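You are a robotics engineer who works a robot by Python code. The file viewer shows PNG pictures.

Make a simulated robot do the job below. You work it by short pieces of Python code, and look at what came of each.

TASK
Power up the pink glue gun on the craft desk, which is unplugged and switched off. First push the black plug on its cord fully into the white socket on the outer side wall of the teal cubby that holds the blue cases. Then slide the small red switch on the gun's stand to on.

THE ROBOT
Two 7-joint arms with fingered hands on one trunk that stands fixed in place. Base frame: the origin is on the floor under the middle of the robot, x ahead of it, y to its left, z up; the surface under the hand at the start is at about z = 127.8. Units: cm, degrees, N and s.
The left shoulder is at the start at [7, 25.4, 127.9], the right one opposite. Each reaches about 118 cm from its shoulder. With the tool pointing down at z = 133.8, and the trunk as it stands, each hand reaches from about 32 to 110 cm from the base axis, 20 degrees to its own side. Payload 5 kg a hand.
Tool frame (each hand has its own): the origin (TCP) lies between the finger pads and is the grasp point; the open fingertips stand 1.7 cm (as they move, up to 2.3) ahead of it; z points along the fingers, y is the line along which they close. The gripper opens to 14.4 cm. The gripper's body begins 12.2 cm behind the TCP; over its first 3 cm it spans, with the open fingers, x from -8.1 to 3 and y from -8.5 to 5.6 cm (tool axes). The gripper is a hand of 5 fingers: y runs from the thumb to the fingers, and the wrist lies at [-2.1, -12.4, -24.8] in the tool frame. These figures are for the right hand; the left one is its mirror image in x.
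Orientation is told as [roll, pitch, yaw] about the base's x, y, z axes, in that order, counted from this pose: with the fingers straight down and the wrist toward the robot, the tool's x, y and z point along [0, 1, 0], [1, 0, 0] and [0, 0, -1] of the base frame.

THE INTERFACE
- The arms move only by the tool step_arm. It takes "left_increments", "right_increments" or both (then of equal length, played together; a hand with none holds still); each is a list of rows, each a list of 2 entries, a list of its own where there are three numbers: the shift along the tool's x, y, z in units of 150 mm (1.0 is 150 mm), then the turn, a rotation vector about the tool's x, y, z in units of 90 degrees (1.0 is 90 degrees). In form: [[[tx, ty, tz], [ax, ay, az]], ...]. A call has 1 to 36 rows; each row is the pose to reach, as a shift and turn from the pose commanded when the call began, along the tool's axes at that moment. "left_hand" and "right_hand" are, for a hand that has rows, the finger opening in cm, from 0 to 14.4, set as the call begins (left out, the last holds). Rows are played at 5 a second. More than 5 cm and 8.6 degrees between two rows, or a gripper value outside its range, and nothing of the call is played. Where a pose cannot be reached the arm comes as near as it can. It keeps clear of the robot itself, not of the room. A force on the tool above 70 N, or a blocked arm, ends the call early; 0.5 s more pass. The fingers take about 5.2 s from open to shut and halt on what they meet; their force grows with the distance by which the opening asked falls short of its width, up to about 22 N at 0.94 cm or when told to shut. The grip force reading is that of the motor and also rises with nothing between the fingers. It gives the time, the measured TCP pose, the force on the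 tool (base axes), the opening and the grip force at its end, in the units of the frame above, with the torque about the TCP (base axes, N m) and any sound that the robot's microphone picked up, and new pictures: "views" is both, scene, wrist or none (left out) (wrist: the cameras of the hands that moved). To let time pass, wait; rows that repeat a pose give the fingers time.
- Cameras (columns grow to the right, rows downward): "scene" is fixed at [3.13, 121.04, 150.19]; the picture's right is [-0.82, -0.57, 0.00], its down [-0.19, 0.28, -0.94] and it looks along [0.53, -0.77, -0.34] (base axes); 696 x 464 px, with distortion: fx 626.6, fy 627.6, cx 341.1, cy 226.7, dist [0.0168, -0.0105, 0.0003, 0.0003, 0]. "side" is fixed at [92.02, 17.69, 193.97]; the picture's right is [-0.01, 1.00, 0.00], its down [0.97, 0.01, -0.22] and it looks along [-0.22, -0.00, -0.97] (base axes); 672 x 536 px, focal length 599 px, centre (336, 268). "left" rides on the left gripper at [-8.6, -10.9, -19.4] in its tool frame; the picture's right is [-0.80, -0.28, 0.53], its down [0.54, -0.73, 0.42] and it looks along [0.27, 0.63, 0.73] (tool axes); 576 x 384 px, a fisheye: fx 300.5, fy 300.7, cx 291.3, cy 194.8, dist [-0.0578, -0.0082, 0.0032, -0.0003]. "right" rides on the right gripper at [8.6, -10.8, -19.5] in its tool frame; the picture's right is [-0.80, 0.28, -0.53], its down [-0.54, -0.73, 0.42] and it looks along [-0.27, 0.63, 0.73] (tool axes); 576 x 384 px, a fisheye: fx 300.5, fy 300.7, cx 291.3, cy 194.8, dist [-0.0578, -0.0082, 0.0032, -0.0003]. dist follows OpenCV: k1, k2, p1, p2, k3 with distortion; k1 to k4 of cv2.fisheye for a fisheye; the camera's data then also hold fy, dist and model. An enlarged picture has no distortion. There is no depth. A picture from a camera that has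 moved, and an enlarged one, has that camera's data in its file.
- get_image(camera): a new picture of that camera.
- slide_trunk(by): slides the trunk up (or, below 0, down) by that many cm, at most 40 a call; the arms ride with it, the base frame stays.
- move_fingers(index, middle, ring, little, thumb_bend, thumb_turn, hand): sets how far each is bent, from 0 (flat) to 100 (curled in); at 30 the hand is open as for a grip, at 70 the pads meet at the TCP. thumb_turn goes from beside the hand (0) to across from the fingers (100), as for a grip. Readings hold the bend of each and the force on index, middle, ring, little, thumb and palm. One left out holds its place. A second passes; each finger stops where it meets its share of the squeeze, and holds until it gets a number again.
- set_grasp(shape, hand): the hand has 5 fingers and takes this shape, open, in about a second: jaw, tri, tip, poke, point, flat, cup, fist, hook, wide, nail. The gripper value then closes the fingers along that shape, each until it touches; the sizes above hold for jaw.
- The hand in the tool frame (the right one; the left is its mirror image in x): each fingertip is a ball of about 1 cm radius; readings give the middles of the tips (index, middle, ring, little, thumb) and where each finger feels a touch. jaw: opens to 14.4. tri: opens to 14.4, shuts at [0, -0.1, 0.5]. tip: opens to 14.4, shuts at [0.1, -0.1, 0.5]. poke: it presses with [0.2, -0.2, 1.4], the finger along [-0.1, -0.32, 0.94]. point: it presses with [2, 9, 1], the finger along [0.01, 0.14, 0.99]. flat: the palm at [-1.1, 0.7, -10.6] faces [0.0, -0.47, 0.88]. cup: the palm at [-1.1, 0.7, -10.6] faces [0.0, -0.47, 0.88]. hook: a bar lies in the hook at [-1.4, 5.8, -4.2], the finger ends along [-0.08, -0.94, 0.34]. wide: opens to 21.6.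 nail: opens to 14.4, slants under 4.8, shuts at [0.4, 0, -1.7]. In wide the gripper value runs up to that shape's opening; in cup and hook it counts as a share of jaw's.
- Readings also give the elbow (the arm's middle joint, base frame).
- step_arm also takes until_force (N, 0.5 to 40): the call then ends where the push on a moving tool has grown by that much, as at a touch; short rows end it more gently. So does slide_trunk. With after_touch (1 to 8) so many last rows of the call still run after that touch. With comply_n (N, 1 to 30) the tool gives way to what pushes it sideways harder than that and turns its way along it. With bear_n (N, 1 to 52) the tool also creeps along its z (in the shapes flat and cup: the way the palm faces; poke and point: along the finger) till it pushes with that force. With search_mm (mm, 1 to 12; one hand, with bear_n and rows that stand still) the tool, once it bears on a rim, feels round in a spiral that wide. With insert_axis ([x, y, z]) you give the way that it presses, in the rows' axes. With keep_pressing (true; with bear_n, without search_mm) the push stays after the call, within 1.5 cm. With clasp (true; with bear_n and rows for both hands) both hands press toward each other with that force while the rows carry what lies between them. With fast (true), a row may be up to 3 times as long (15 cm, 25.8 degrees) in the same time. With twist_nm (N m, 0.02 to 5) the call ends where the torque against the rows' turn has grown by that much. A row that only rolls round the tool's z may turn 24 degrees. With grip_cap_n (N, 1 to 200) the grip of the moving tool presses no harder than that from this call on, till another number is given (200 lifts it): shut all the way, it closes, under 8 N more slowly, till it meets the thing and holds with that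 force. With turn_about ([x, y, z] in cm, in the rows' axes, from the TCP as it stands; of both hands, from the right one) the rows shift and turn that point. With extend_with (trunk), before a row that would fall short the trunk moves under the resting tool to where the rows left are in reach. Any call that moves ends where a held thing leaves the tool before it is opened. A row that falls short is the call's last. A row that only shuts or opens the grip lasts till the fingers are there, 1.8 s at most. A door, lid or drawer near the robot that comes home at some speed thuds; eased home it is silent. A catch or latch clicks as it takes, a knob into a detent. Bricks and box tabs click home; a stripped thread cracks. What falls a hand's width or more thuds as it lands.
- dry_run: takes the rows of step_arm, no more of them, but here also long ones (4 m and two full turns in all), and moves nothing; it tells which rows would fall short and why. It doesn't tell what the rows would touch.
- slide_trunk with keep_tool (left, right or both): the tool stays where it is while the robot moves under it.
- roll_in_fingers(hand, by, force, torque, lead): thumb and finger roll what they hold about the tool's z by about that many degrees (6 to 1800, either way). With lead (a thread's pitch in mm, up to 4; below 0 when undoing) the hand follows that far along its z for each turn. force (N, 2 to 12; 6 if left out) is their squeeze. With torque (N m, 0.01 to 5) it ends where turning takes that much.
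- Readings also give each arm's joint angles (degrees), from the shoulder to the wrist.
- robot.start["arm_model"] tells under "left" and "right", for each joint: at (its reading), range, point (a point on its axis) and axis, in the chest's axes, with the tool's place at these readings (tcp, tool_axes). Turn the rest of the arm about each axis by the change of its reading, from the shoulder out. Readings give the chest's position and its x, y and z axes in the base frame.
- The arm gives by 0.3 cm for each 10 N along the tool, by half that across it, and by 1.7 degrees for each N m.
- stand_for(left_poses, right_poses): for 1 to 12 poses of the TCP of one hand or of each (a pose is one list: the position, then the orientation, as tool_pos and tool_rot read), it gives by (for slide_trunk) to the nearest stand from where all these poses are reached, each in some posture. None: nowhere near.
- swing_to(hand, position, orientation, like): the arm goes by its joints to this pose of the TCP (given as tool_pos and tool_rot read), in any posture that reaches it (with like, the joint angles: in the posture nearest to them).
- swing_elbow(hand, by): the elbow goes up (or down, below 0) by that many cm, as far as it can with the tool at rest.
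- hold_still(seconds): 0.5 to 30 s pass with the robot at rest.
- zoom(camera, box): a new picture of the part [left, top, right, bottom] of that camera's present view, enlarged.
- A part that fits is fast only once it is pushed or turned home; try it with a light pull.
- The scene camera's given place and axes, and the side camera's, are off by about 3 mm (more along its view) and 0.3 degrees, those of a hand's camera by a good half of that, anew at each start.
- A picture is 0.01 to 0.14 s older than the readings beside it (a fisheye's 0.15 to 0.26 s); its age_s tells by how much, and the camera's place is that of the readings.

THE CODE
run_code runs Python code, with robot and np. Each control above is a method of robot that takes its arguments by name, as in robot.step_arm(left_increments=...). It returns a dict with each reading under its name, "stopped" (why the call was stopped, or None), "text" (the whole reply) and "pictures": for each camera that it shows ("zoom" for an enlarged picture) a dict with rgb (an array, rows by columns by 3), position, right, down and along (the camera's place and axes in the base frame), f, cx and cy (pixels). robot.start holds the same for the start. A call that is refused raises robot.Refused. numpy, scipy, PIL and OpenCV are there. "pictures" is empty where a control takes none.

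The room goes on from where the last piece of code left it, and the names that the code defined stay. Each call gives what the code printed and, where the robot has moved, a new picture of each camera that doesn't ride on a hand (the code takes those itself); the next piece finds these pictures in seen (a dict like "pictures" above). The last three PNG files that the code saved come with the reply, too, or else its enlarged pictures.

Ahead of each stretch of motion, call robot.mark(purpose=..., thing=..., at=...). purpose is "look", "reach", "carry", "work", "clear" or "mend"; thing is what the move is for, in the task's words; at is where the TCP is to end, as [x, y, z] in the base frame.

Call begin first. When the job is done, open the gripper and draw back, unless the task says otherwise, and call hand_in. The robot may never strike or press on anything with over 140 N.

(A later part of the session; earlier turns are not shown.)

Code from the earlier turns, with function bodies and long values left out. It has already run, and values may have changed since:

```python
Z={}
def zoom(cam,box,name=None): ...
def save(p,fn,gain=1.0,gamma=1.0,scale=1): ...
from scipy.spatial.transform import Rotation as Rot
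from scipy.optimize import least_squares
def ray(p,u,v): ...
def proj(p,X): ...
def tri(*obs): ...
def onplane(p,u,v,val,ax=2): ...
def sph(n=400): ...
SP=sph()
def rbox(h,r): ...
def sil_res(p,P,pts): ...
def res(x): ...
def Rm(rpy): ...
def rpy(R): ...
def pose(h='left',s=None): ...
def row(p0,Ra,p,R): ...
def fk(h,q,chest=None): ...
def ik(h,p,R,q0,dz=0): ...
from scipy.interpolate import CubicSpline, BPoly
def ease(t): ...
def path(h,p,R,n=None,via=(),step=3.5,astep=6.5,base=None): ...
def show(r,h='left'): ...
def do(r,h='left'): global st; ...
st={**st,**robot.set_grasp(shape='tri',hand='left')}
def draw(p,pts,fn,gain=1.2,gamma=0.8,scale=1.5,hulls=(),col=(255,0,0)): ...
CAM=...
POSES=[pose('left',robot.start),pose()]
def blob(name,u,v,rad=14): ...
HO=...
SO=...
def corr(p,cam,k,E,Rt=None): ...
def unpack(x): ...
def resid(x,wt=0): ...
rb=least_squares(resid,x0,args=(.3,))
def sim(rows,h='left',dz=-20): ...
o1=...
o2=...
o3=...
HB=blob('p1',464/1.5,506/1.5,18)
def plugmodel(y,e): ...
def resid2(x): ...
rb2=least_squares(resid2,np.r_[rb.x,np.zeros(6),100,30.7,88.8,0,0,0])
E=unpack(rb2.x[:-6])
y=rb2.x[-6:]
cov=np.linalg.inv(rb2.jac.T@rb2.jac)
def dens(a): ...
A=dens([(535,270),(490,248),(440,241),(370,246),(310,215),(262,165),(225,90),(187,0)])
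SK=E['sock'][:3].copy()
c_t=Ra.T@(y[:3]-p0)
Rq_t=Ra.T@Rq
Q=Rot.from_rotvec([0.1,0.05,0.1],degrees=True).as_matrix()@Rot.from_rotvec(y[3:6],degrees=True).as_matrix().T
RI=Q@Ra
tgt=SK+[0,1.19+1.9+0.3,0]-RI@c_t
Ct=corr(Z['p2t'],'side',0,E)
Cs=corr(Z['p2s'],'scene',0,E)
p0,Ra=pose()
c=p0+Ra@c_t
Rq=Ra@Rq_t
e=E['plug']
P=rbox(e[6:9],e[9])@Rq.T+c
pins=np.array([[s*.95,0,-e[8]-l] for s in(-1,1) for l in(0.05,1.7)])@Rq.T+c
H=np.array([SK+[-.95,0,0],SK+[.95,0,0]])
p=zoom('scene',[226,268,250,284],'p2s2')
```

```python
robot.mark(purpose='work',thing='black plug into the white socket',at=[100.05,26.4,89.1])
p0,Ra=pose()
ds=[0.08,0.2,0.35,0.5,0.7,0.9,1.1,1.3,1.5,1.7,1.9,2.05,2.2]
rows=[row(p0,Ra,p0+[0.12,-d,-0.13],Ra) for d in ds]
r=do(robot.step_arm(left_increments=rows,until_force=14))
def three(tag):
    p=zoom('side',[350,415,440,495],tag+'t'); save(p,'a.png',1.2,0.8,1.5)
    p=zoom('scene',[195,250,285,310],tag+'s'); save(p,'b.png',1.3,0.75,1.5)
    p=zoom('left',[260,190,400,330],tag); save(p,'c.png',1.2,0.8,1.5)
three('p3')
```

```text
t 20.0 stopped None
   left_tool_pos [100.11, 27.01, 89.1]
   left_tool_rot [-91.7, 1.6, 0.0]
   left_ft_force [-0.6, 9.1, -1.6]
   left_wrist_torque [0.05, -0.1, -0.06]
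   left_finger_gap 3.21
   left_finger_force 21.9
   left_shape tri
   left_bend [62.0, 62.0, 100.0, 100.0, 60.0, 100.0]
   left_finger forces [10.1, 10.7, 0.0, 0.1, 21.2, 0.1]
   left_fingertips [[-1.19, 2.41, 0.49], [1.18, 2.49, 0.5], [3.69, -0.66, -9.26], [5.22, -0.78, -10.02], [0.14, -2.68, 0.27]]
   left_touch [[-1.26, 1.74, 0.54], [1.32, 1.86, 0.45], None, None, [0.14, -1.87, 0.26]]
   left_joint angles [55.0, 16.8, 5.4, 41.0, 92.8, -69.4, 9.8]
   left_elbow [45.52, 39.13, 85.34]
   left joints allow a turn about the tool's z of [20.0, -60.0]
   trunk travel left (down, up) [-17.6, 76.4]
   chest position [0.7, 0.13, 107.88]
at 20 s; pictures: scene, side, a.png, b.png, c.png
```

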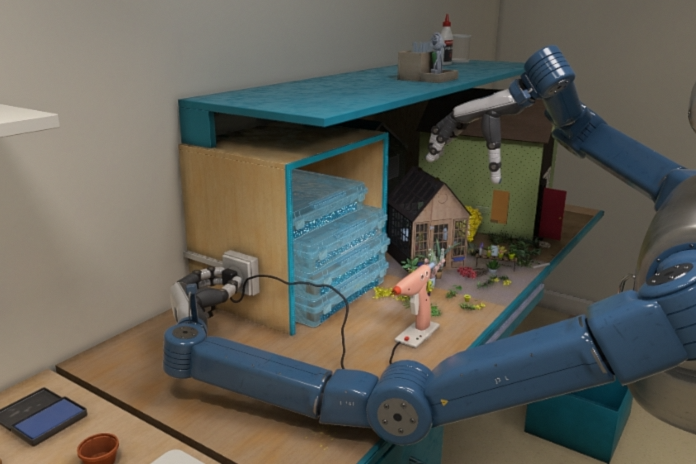

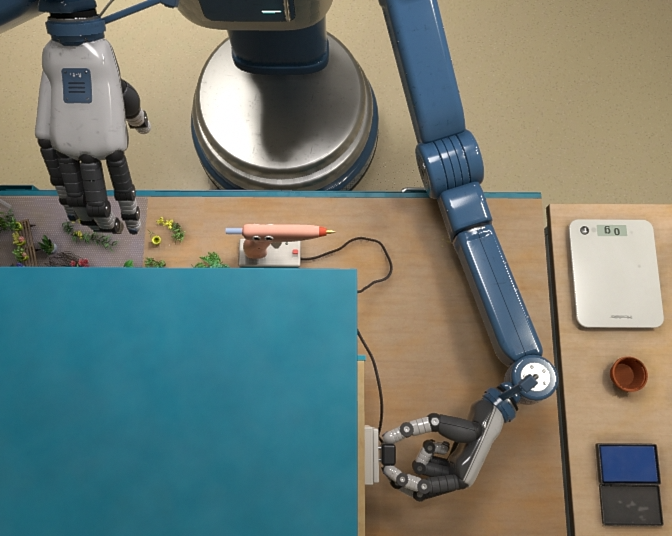

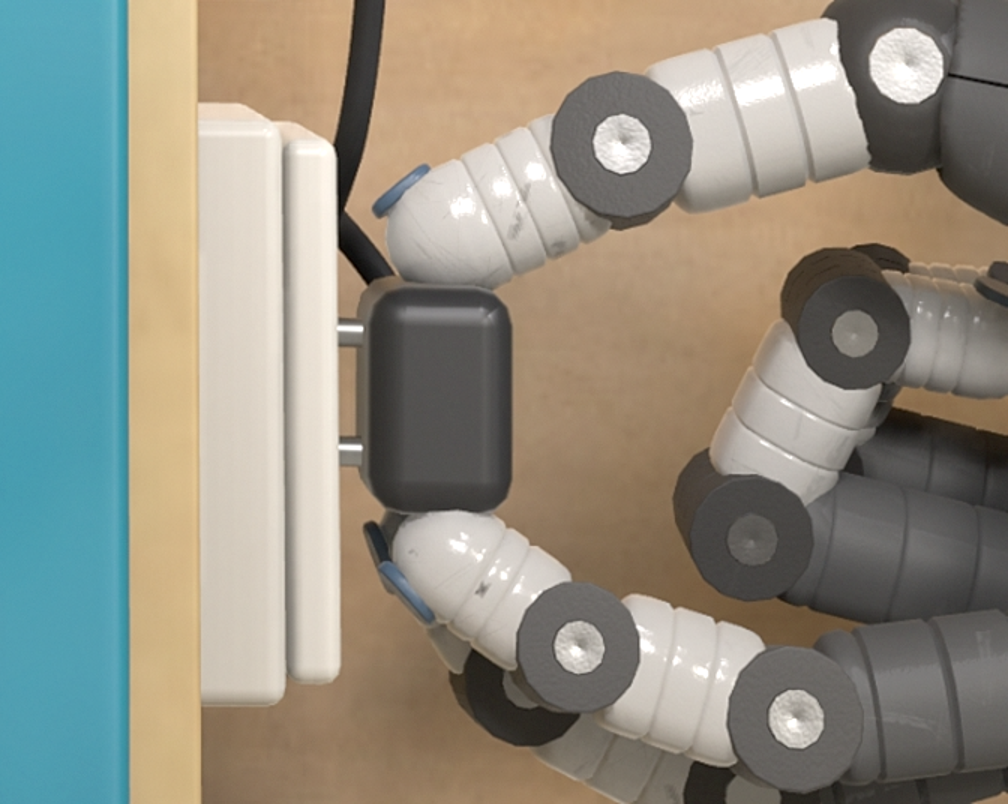

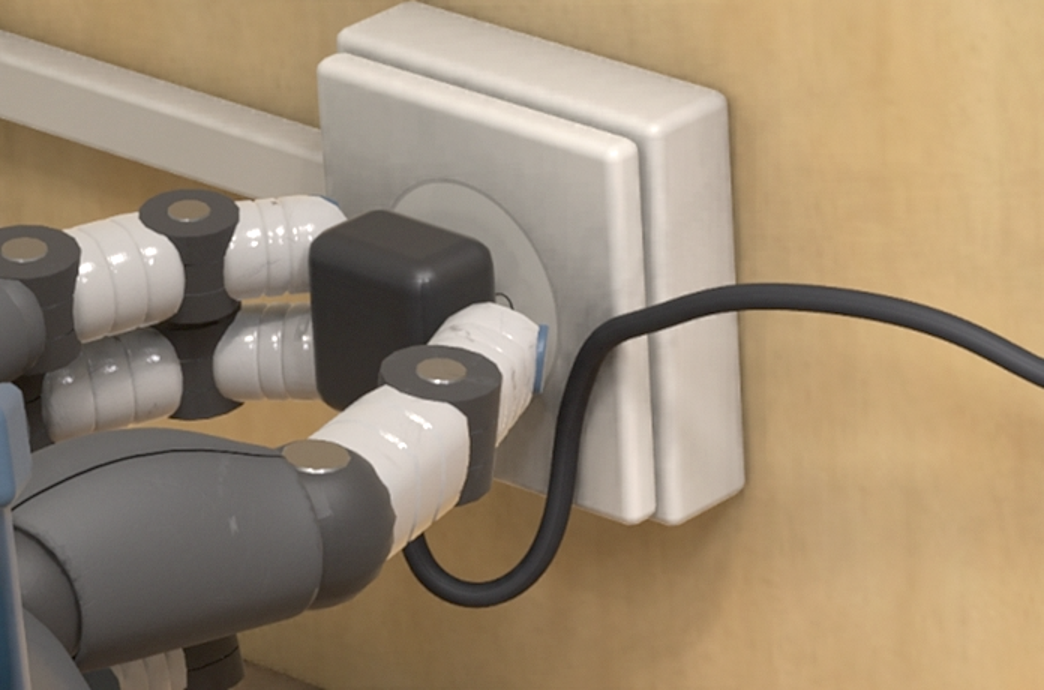

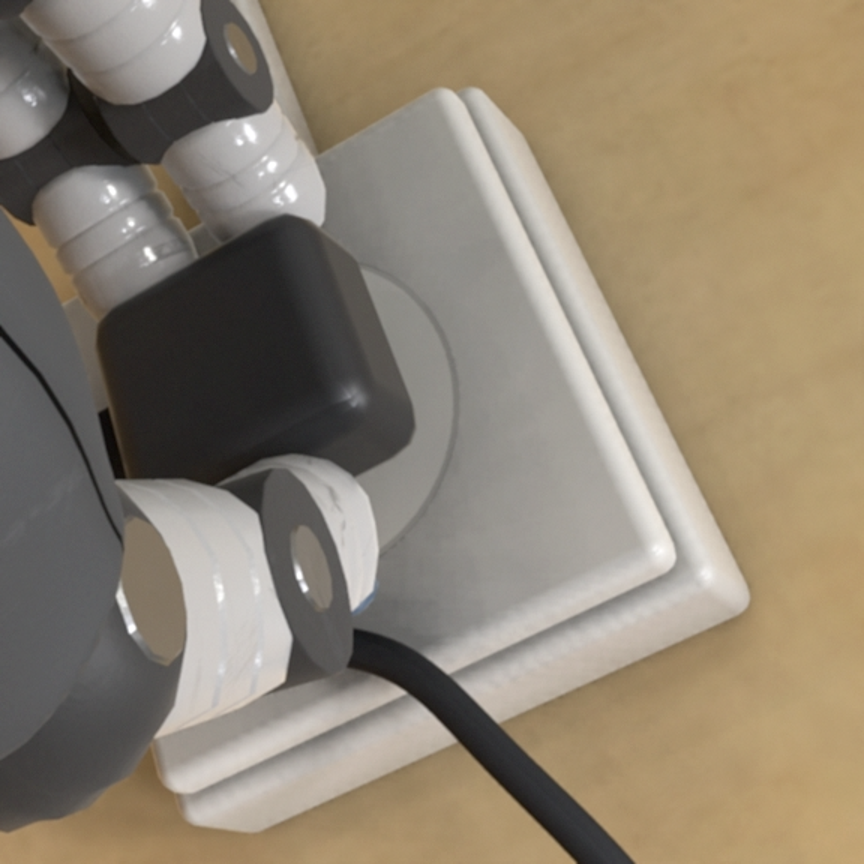

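```python
p0,Ra=pose()
r=do(robot.step_arm(left_increments=[[[0,0,0],[0,0,0]]]*10,bear_n=24))
three('p4')
```

```text
t 22.3 stopped None
   left_tool_pos [100.09, 26.36, 89.04]
   left_tool_rot [-91.6, 1.7, 0.2]
   left_ft_force [0.3, 23.9, -1.7]
   left_mean force [-0.69, 19.38, -1.4]
   left_wrist_torque [0.02, -0.05, -0.08]
   left_finger_gap 3.32
   left_finger_force 22.5
   left_shape tri
   left_bend [63.0, 63.0, 100.0, 100.0, 60.0, 100.0]
   left_finger forces [11.6, 12.9, 0.1, 0.0, 24.6, 0.1]
   left_fingertips [[-1.19, 2.41, 0.49], [1.35, 2.56, 0.52], [3.69, -0.66, -9.26], [5.22, -0.78, -10.02], [0.23, -2.65, 0.34]]
   left_touch [[-1.14, 1.66, 0.44], [1.32, 1.68, 0.47], None, None, [0.14, -1.92, 0.28]]
   left_joint angles [54.2, 16.2, 5.3, 42.7, 92.3, -68.6, 10.8]
   left_elbow [45.42, 38.89, 84.65]
   left joints allow a turn about the tool's z of [20.0, -60.0]
   trunk travel left (down, up) [-17.6, 76.4]
   chest position [0.71, 0.48, 107.84]
   heard snap
at 22 s; pictures: scene, side, a.png, b.png, c.png
```

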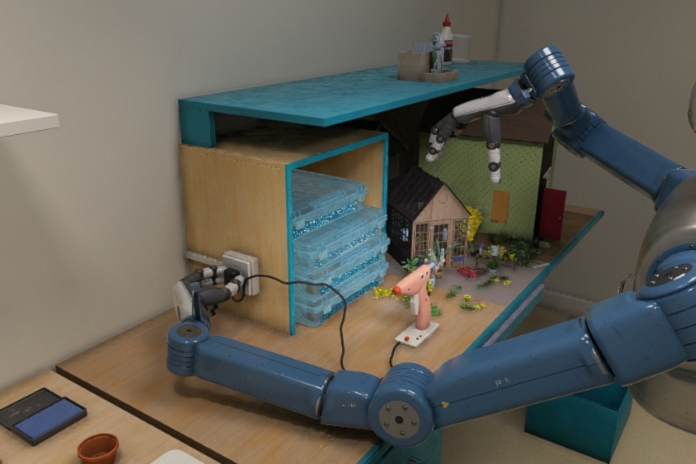

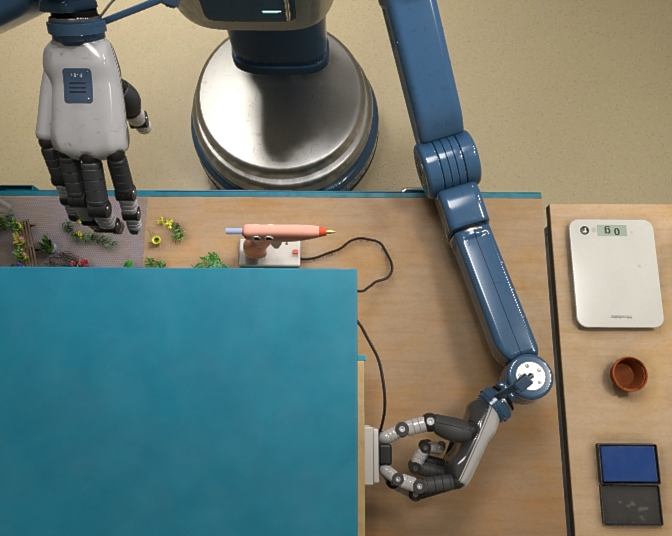

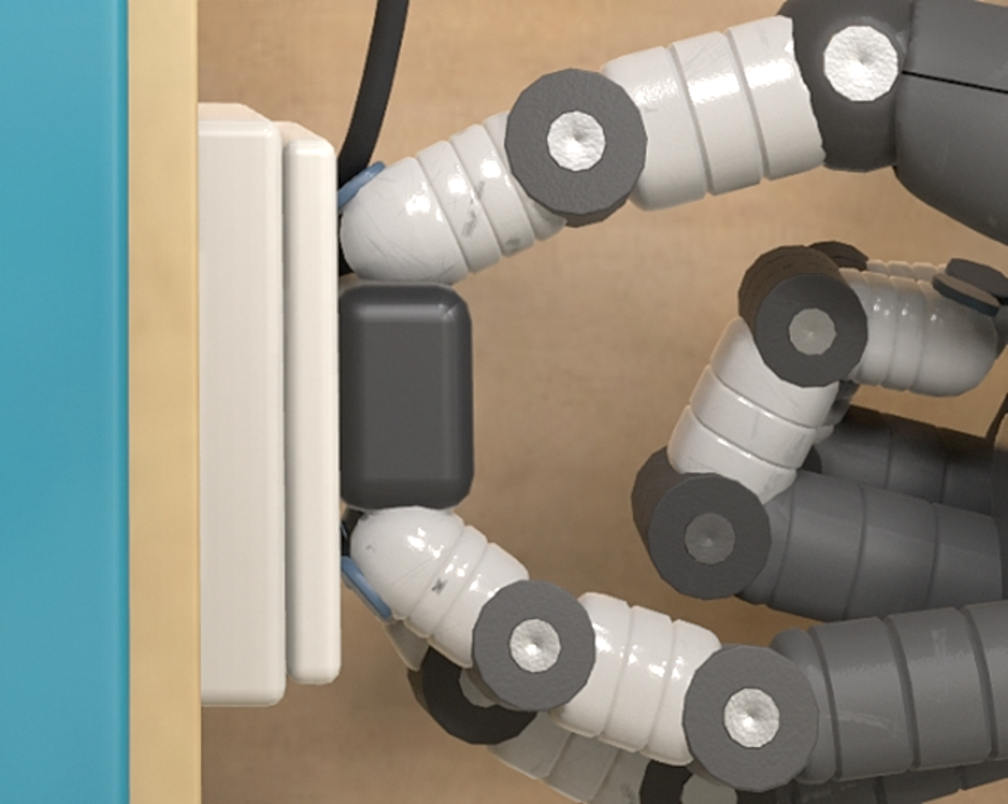

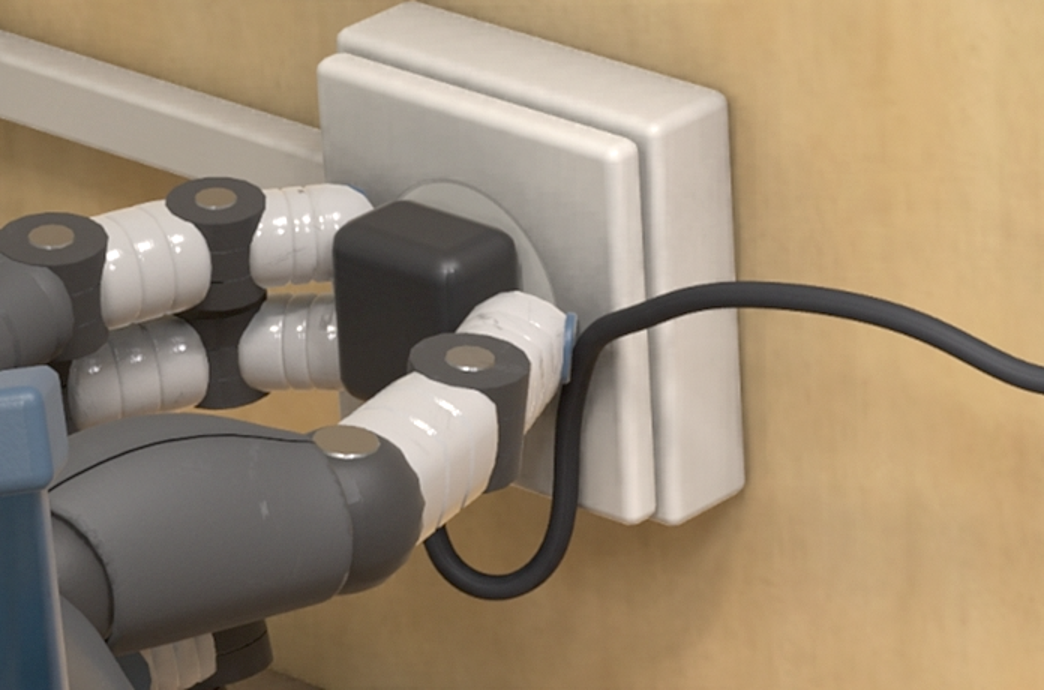

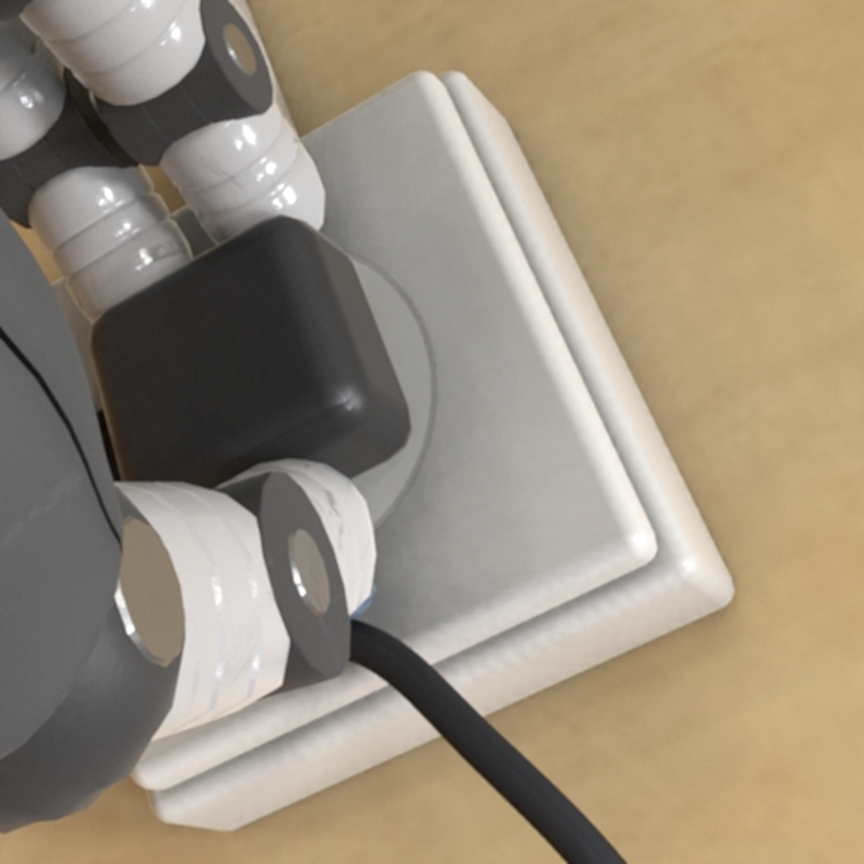

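```python
print(r['text'][:600]);print('...');print(r['text'][-500:])
g=robot.get_image(camera='left');print(g['text'])
p=zoom('scene',[375,300,465,360],'stand_scene2'); save(p,'a.png',1.2,0.8,1.5)
p=zoom('side',[272,232,318,270],'sw_side2'); save(p,'b.png',1,1,1.5)
Rr=robot.get_image(camera='right')['pictures']['right'];print(proj(Rr,[62,8,77.5]))
u,v=proj(Rr,[62,6,77.5])[0]
p=zoom('right',[int(u-25),int(v-25),int(u+25),int(v+25)],'sw_right'); save(p,'c.png',1,1,1.5)
print(robot.dry_run(left_increments=[[[0,0,0],[0,0,0]]])['text'])
```

```text
t: 22.3
left_tool_pos: [100.09, 26.36, 89.04]
left_tool_rot: [-91.6, 1.7, 0.2]
left_ft_force: [0.3, 23.9, -1.7]
left_mean force: [-0.69, 19.38, -1.4]
left_wrist_torque: [0.02, -0.05, -0.08]
left_finger_gap: 3.32
left_finger_force: 22.5
left_shape: tri
left_bend: [63.0, 63.0, 100.0, 100.0, 60.0, 100.0]
left_finger forces: [11.6, 12.9, 0.1, 0.0, 24.6, 0.1]
left_fingertips: [[-1.19, 2.41, 0.49], [1.35, 2.56, 0.52], [3.69, -0.66, -9.26], [5.22, -0.78, -10.02], [0.23, -2.65, 0.34]]
left_touch: [[-1.14, 1.66, 0.44], [1.32, 1.68, 0.47], -, -, [0.14, -1.92, 0.28]]
left_joint angles: [54.2, 16.2, 5.3, 
...
: [0.0, 0.0, 0.0, 0.0, 0.1, 0.1]
right_fingertips: [[0.94, 8.16, 0.5], [-1.58, 8.17, 0.62], [-3.93, 8.19, -0.01], [-6.1, 7.97, -2.7], [-0.01, -8.32, 0.24]]
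right_joint angles: [101.2, 39.0, -58.7, 126.3, 70.5, -110.6, 76.2]
right_elbow: [44.17, -52.22, 117.44]
left joints allow a turn about the tool's z of: [20.0, -60.0]
trunk travel left (down, up): [-17.6, 76.4]
chest position: [0.71, 0.48, 107.84]
chest axes: [[1.0, 0.0006, -0.0065], [-0.0006, 1.0, -0.0027], [0.0065, 0.0027, 1.0]]
heard: snap
taken
[[ 88.06 269.87]]
every row is in reach
left fingertips at the last pose, as now bent (base frame): [[102.5, 24.4, 90.2], [102.6, 24.3, 87.7], [99.4, 34.0, 85.2], [99.2, 34.7, 83.5], [97.4, 24.5, 89.0]]
at 22 s; pictures: scene, side, a.png, b.png, c.png
```

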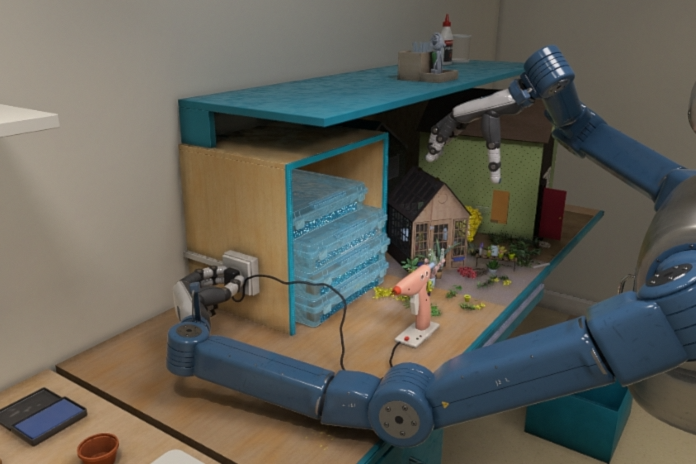

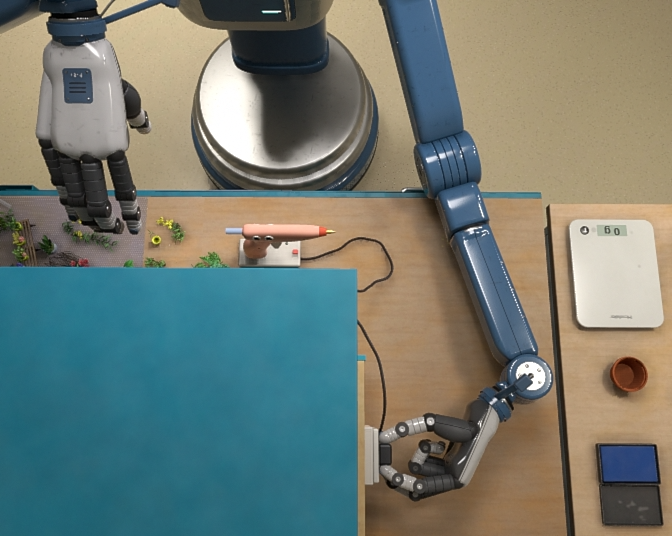

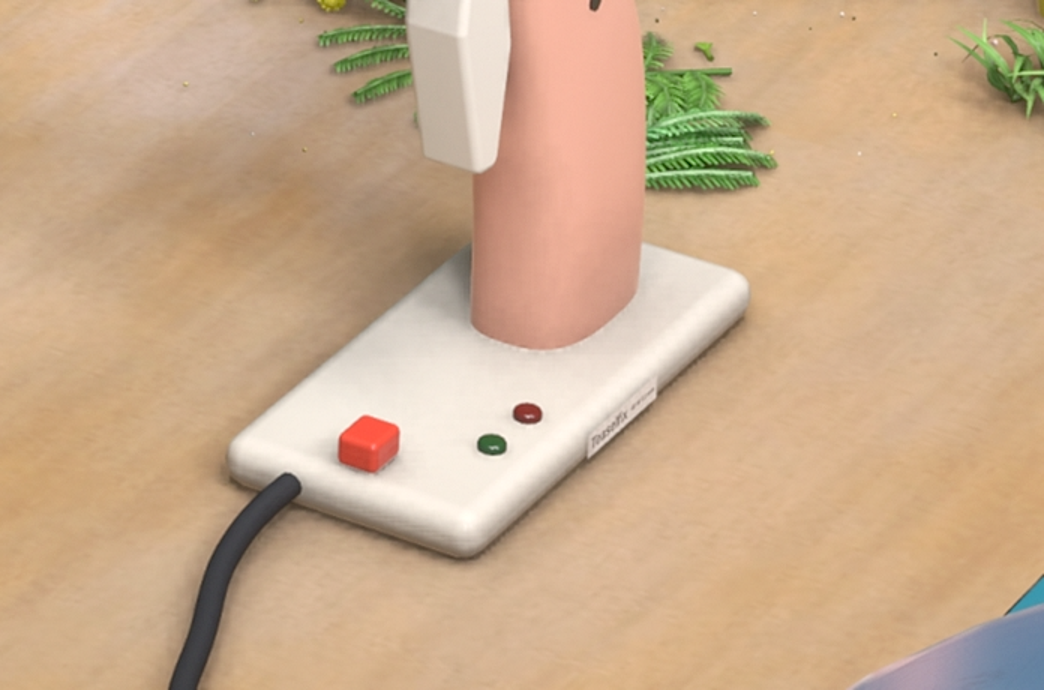

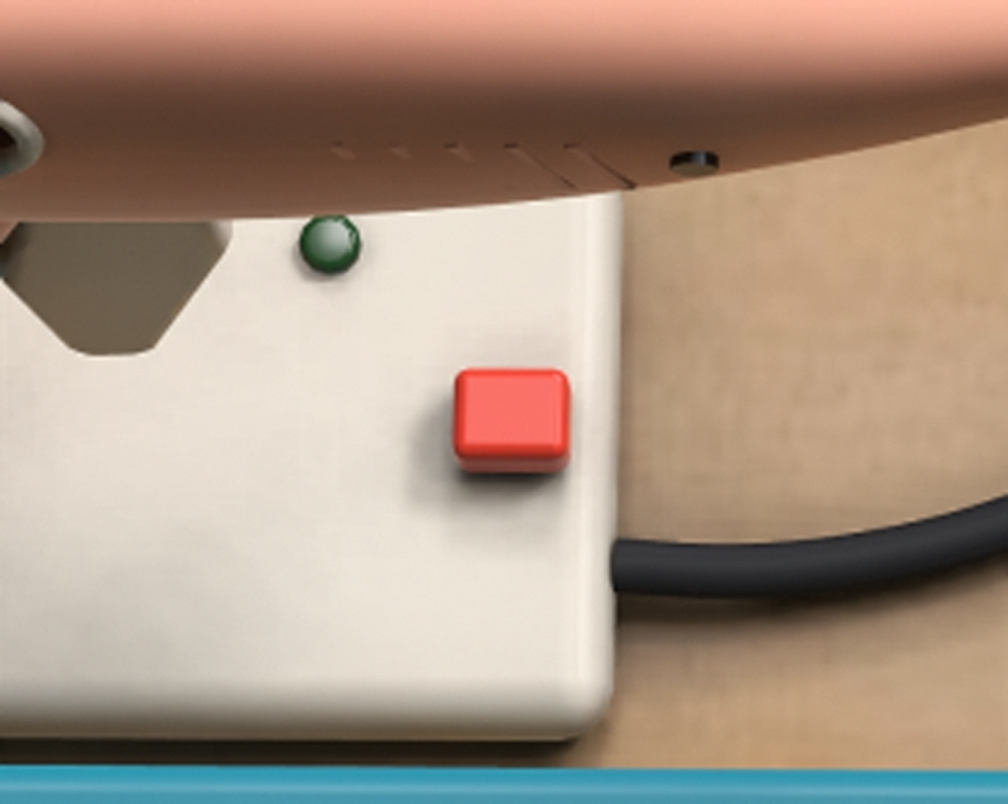

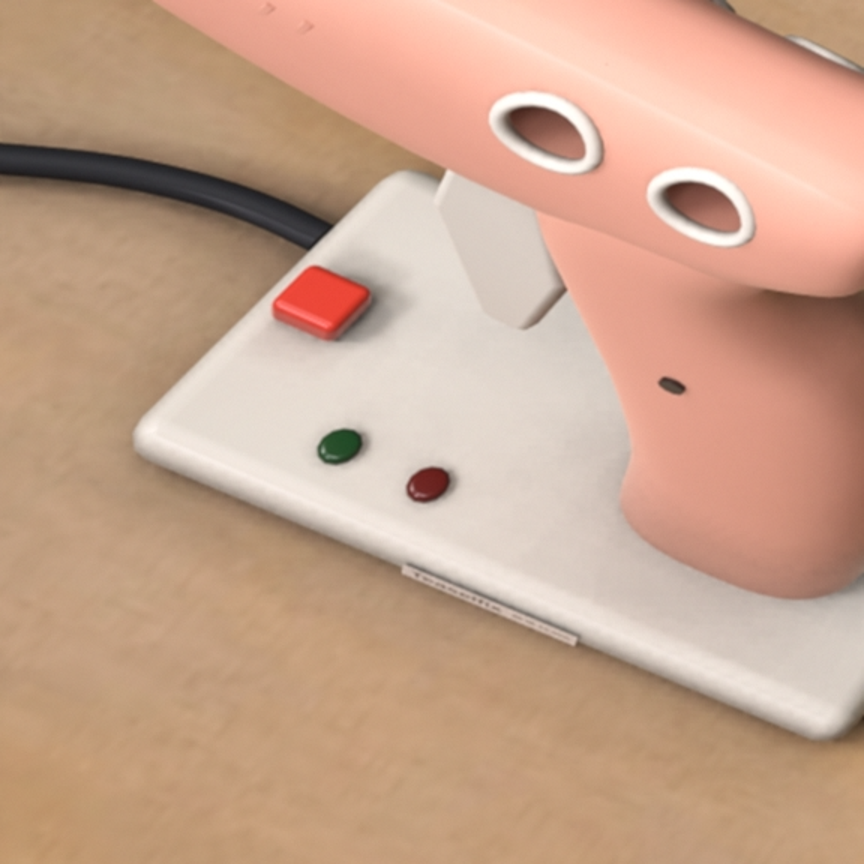

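```python
robot.mark(purpose='work',thing='black plug: light pull to check it holds',at=[100.09,26.45,89.04])
p0,Ra=pose()
rows=[row(p0,Ra,p0+[0,d,0],Ra) for d in (0.5,1.0,1.4,1.6,1.72)]
r=do(robot.step_arm(left_increments=rows))
three('p5')
```

```text
t 23.7 stopped None
   left_tool_pos [100.01, 26.31, 89.13]
   left_tool_rot [-91.6, 1.7, -0.1]
   left_ft_force [0.9, -3.3, -0.5]
   left_wrist_torque [-0.01, -0.03, -0.02]
   left_finger_gap 3.21
   left_finger_force 22.1
   left_shape tri
   left_bend [62.0, 62.0, 100.0, 100.0, 60.0, 100.0]
   left_finger forces [9.3, 10.2, 0.0, 0.0, 19.3, 0.0]
   left_fingertips [[-1.19, 2.41, 0.49], [1.35, 2.56, 0.52], [3.69, -0.66, -9.26], [5.22, -0.78, -10.02], [0.22, -2.66, 0.41]]
   left_touch [[-1.28, 1.7, 0.45], [1.32, 1.68, 0.44], None, None, [0.17, -1.9, 0.36]]
   left_joint angles [54.8, 16.5, 5.6, 41.4, 92.5, -69.3, 10.1]
   left_elbow [45.56, 38.9, 85.21]
   left joints allow a turn about the tool's z of [20.0, -60.0]
   trunk travel left (down, up) [-17.6, 76.4]
   chest position [0.73, 0.07, 107.84]
at 24 s; pictures: scene, side, a.png, b.png, c.png
```

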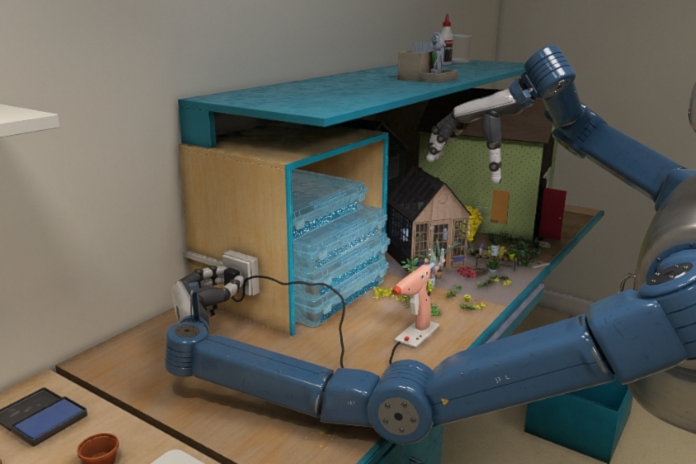

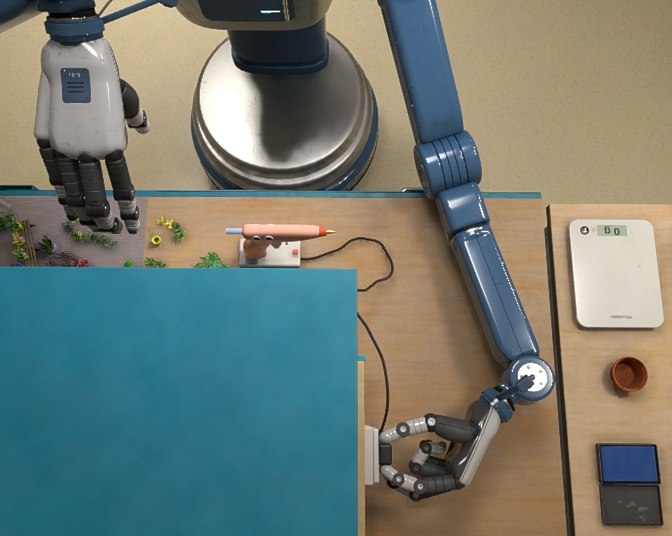

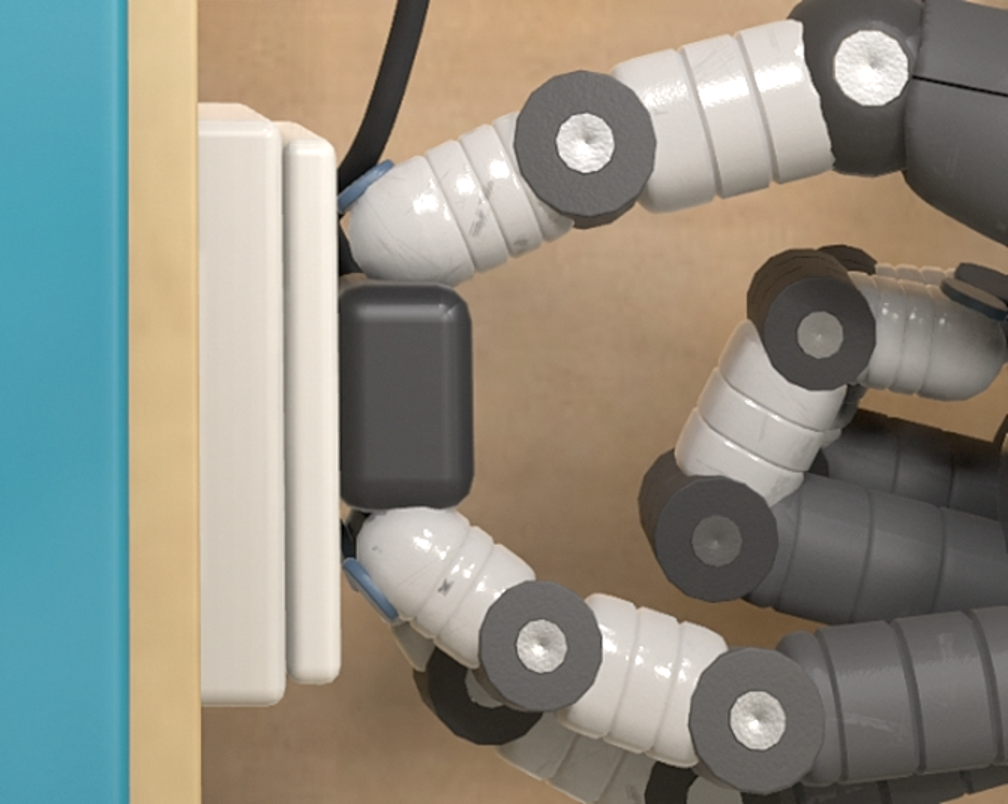

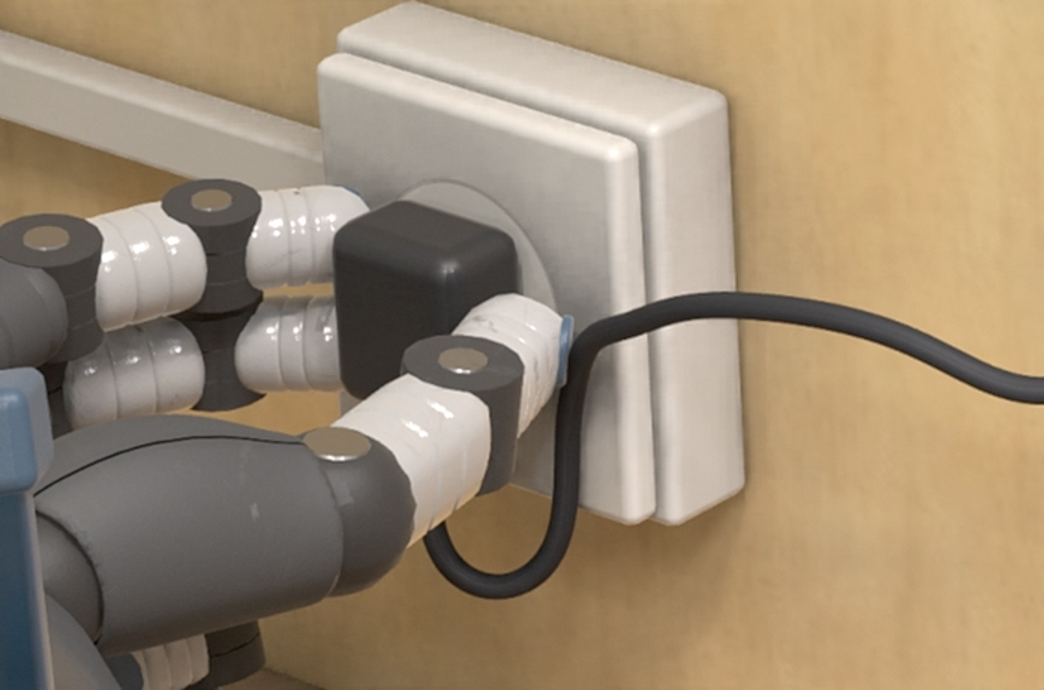

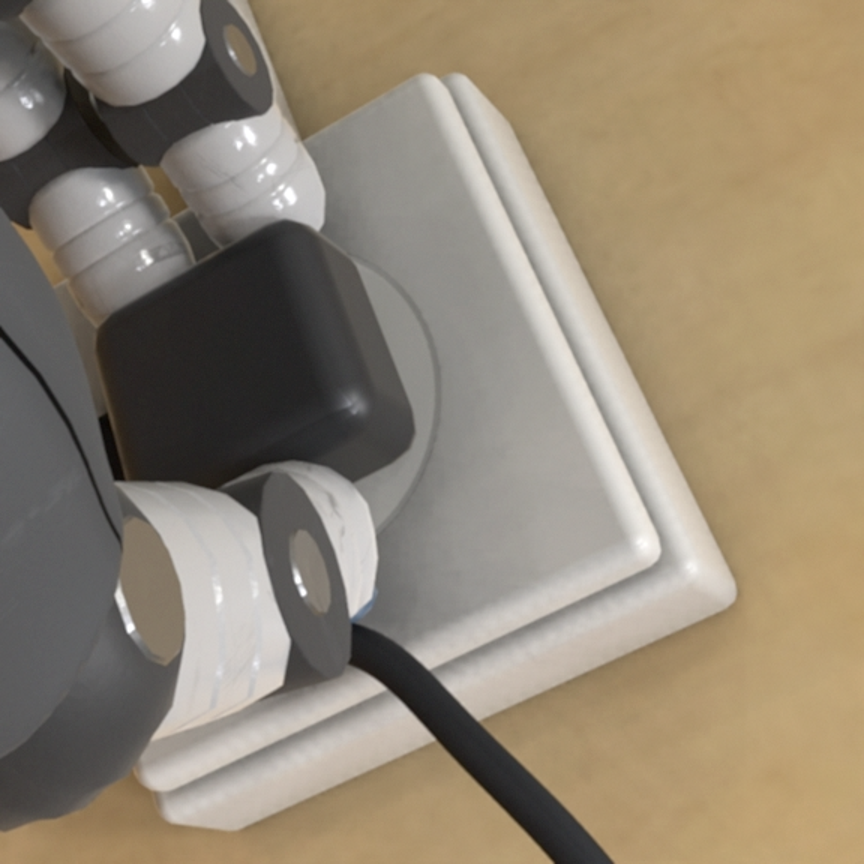

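```python
robot.mark(purpose='clear',thing='black plug',at=[98.5,35,91.5])
p0,Ra=pose()
rows=[[[0,0,0],[0,0,0]]]*2+path('left',[98.5,35,91.5],Ra,n=7,via=[p0+[0,6,0]])
r=do(robot.step_arm(left_increments=rows,left_hand=5.0))
p=zoom('side',[350,415,440,495],'p6t'); save(p,'a.png',1.2,0.8,1.5)
p=zoom('scene',[195,250,285,310],'p6s'); save(p,'b.png',1.3,0.75,1.5)
L3=robot.get_image(camera='left')['pictures']['left'];u,v=proj(L3,SK)[0]
p=zoom('left',[int(u-50),int(v-50),int(u+50),int(v+50)],'p6'); save(p,'c.png',1.2,0.8,1.5)
p1,Rb=pose('right')
for ang in ([0,-15,0],[0,-15,10],[0,-20,0],[0,-10,0]):
    Rt=Rm(ang);T=np.array([62,12,78.2])-Rt@[2,8.86,0]
    print(ang,T,ik('right',T,Rt,np.array(st['right_joint angles']),-20))
    print(robot.dry_run(right_increments=[row(p1,Rb,T+[-6,0,14],Rt),row(p1,Rb,T,Rt)])['text'].split('\n')[0])
```

```text
t 26.6 stopped None
   left_tool_pos [98.68, 35.25, 91.34]
   left_tool_rot [-91.6, 1.8, -0.2]
   left_ft_force [-0.1, -0.3, 0.1]
   left_wrist_torque [0.01, -0.01, 0.03]
   left_finger_gap 4.99
   left_finger_force 0.0
   left_shape tri
   left_bend [56.0, 56.0, 95.0, 96.0, 56.0, 100.0]
   left_finger forces [0.0, 0.0, 0.1, 0.0, 0.0, 0.0]
   left_fingertips [[-1.22, 3.45, 0.57], [1.29, 3.49, 0.53], [3.56, -0.97, -7.85], [5.24, -1.2, -8.68], [-0.07, -3.76, 0.34]]
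   left_joint angles [58.6, 22.0, 7.6, 35.3, 93.5, -75.5, 8.5]
   left_elbow [45.95, 43.05, 88.3]
   left joints allow a turn about the tool's z of [10.0, -50.0]
   trunk travel left (down, up) [-17.6, 76.4]
   chest position [0.75, 0.12, 107.84]
[0, -15, 0] [53.44 10.   75.91] (array([  76.13,   12.44,  -96.04,  129.49,   24.67, -112.5 ,  106.36]), np.float64(0.0009011066615704219), array([[ 51.97, -32.01,  96.32],
       [ 35.01,   7.87,  96.67]]))
every row is in reach
[0, -15, 10] [53.92  8.54 75.91] (array([  74.74,   19.42,  -94.74,  133.18,   21.19, -102.66,   96.48]), np.float64(0.000933567299441047), array([[ 50.59, -37.6 ,  95.62],
       [ 36.13,   3.25,  96.67]]))
every row is in reach
[0, -20, 0] [53.67 10.   75.17] (array([  75.99,   11.51,  -99.99,  129.85,   18.36, -114.05,  107.92]), np.float64(0.0010113653651954062), array([[ 51.97, -31.29,  95.96],
       [ 33.5 ,   7.87,  94.24]]))
every row is in reach
[0, -10, 0] [53.27 10.   76.66] (array([  76.37,   13.22,  -92.35,  128.62,   31.06, -110.98,  104.77]), np.float64(0.0007882172412854553), array([[ 51.98, -32.63,  96.75],
       [ 36.72,   7.87,  98.95]]))
every row is in reach
at 27 s; pictures: scene, side, a.png, b.png, c.png
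```

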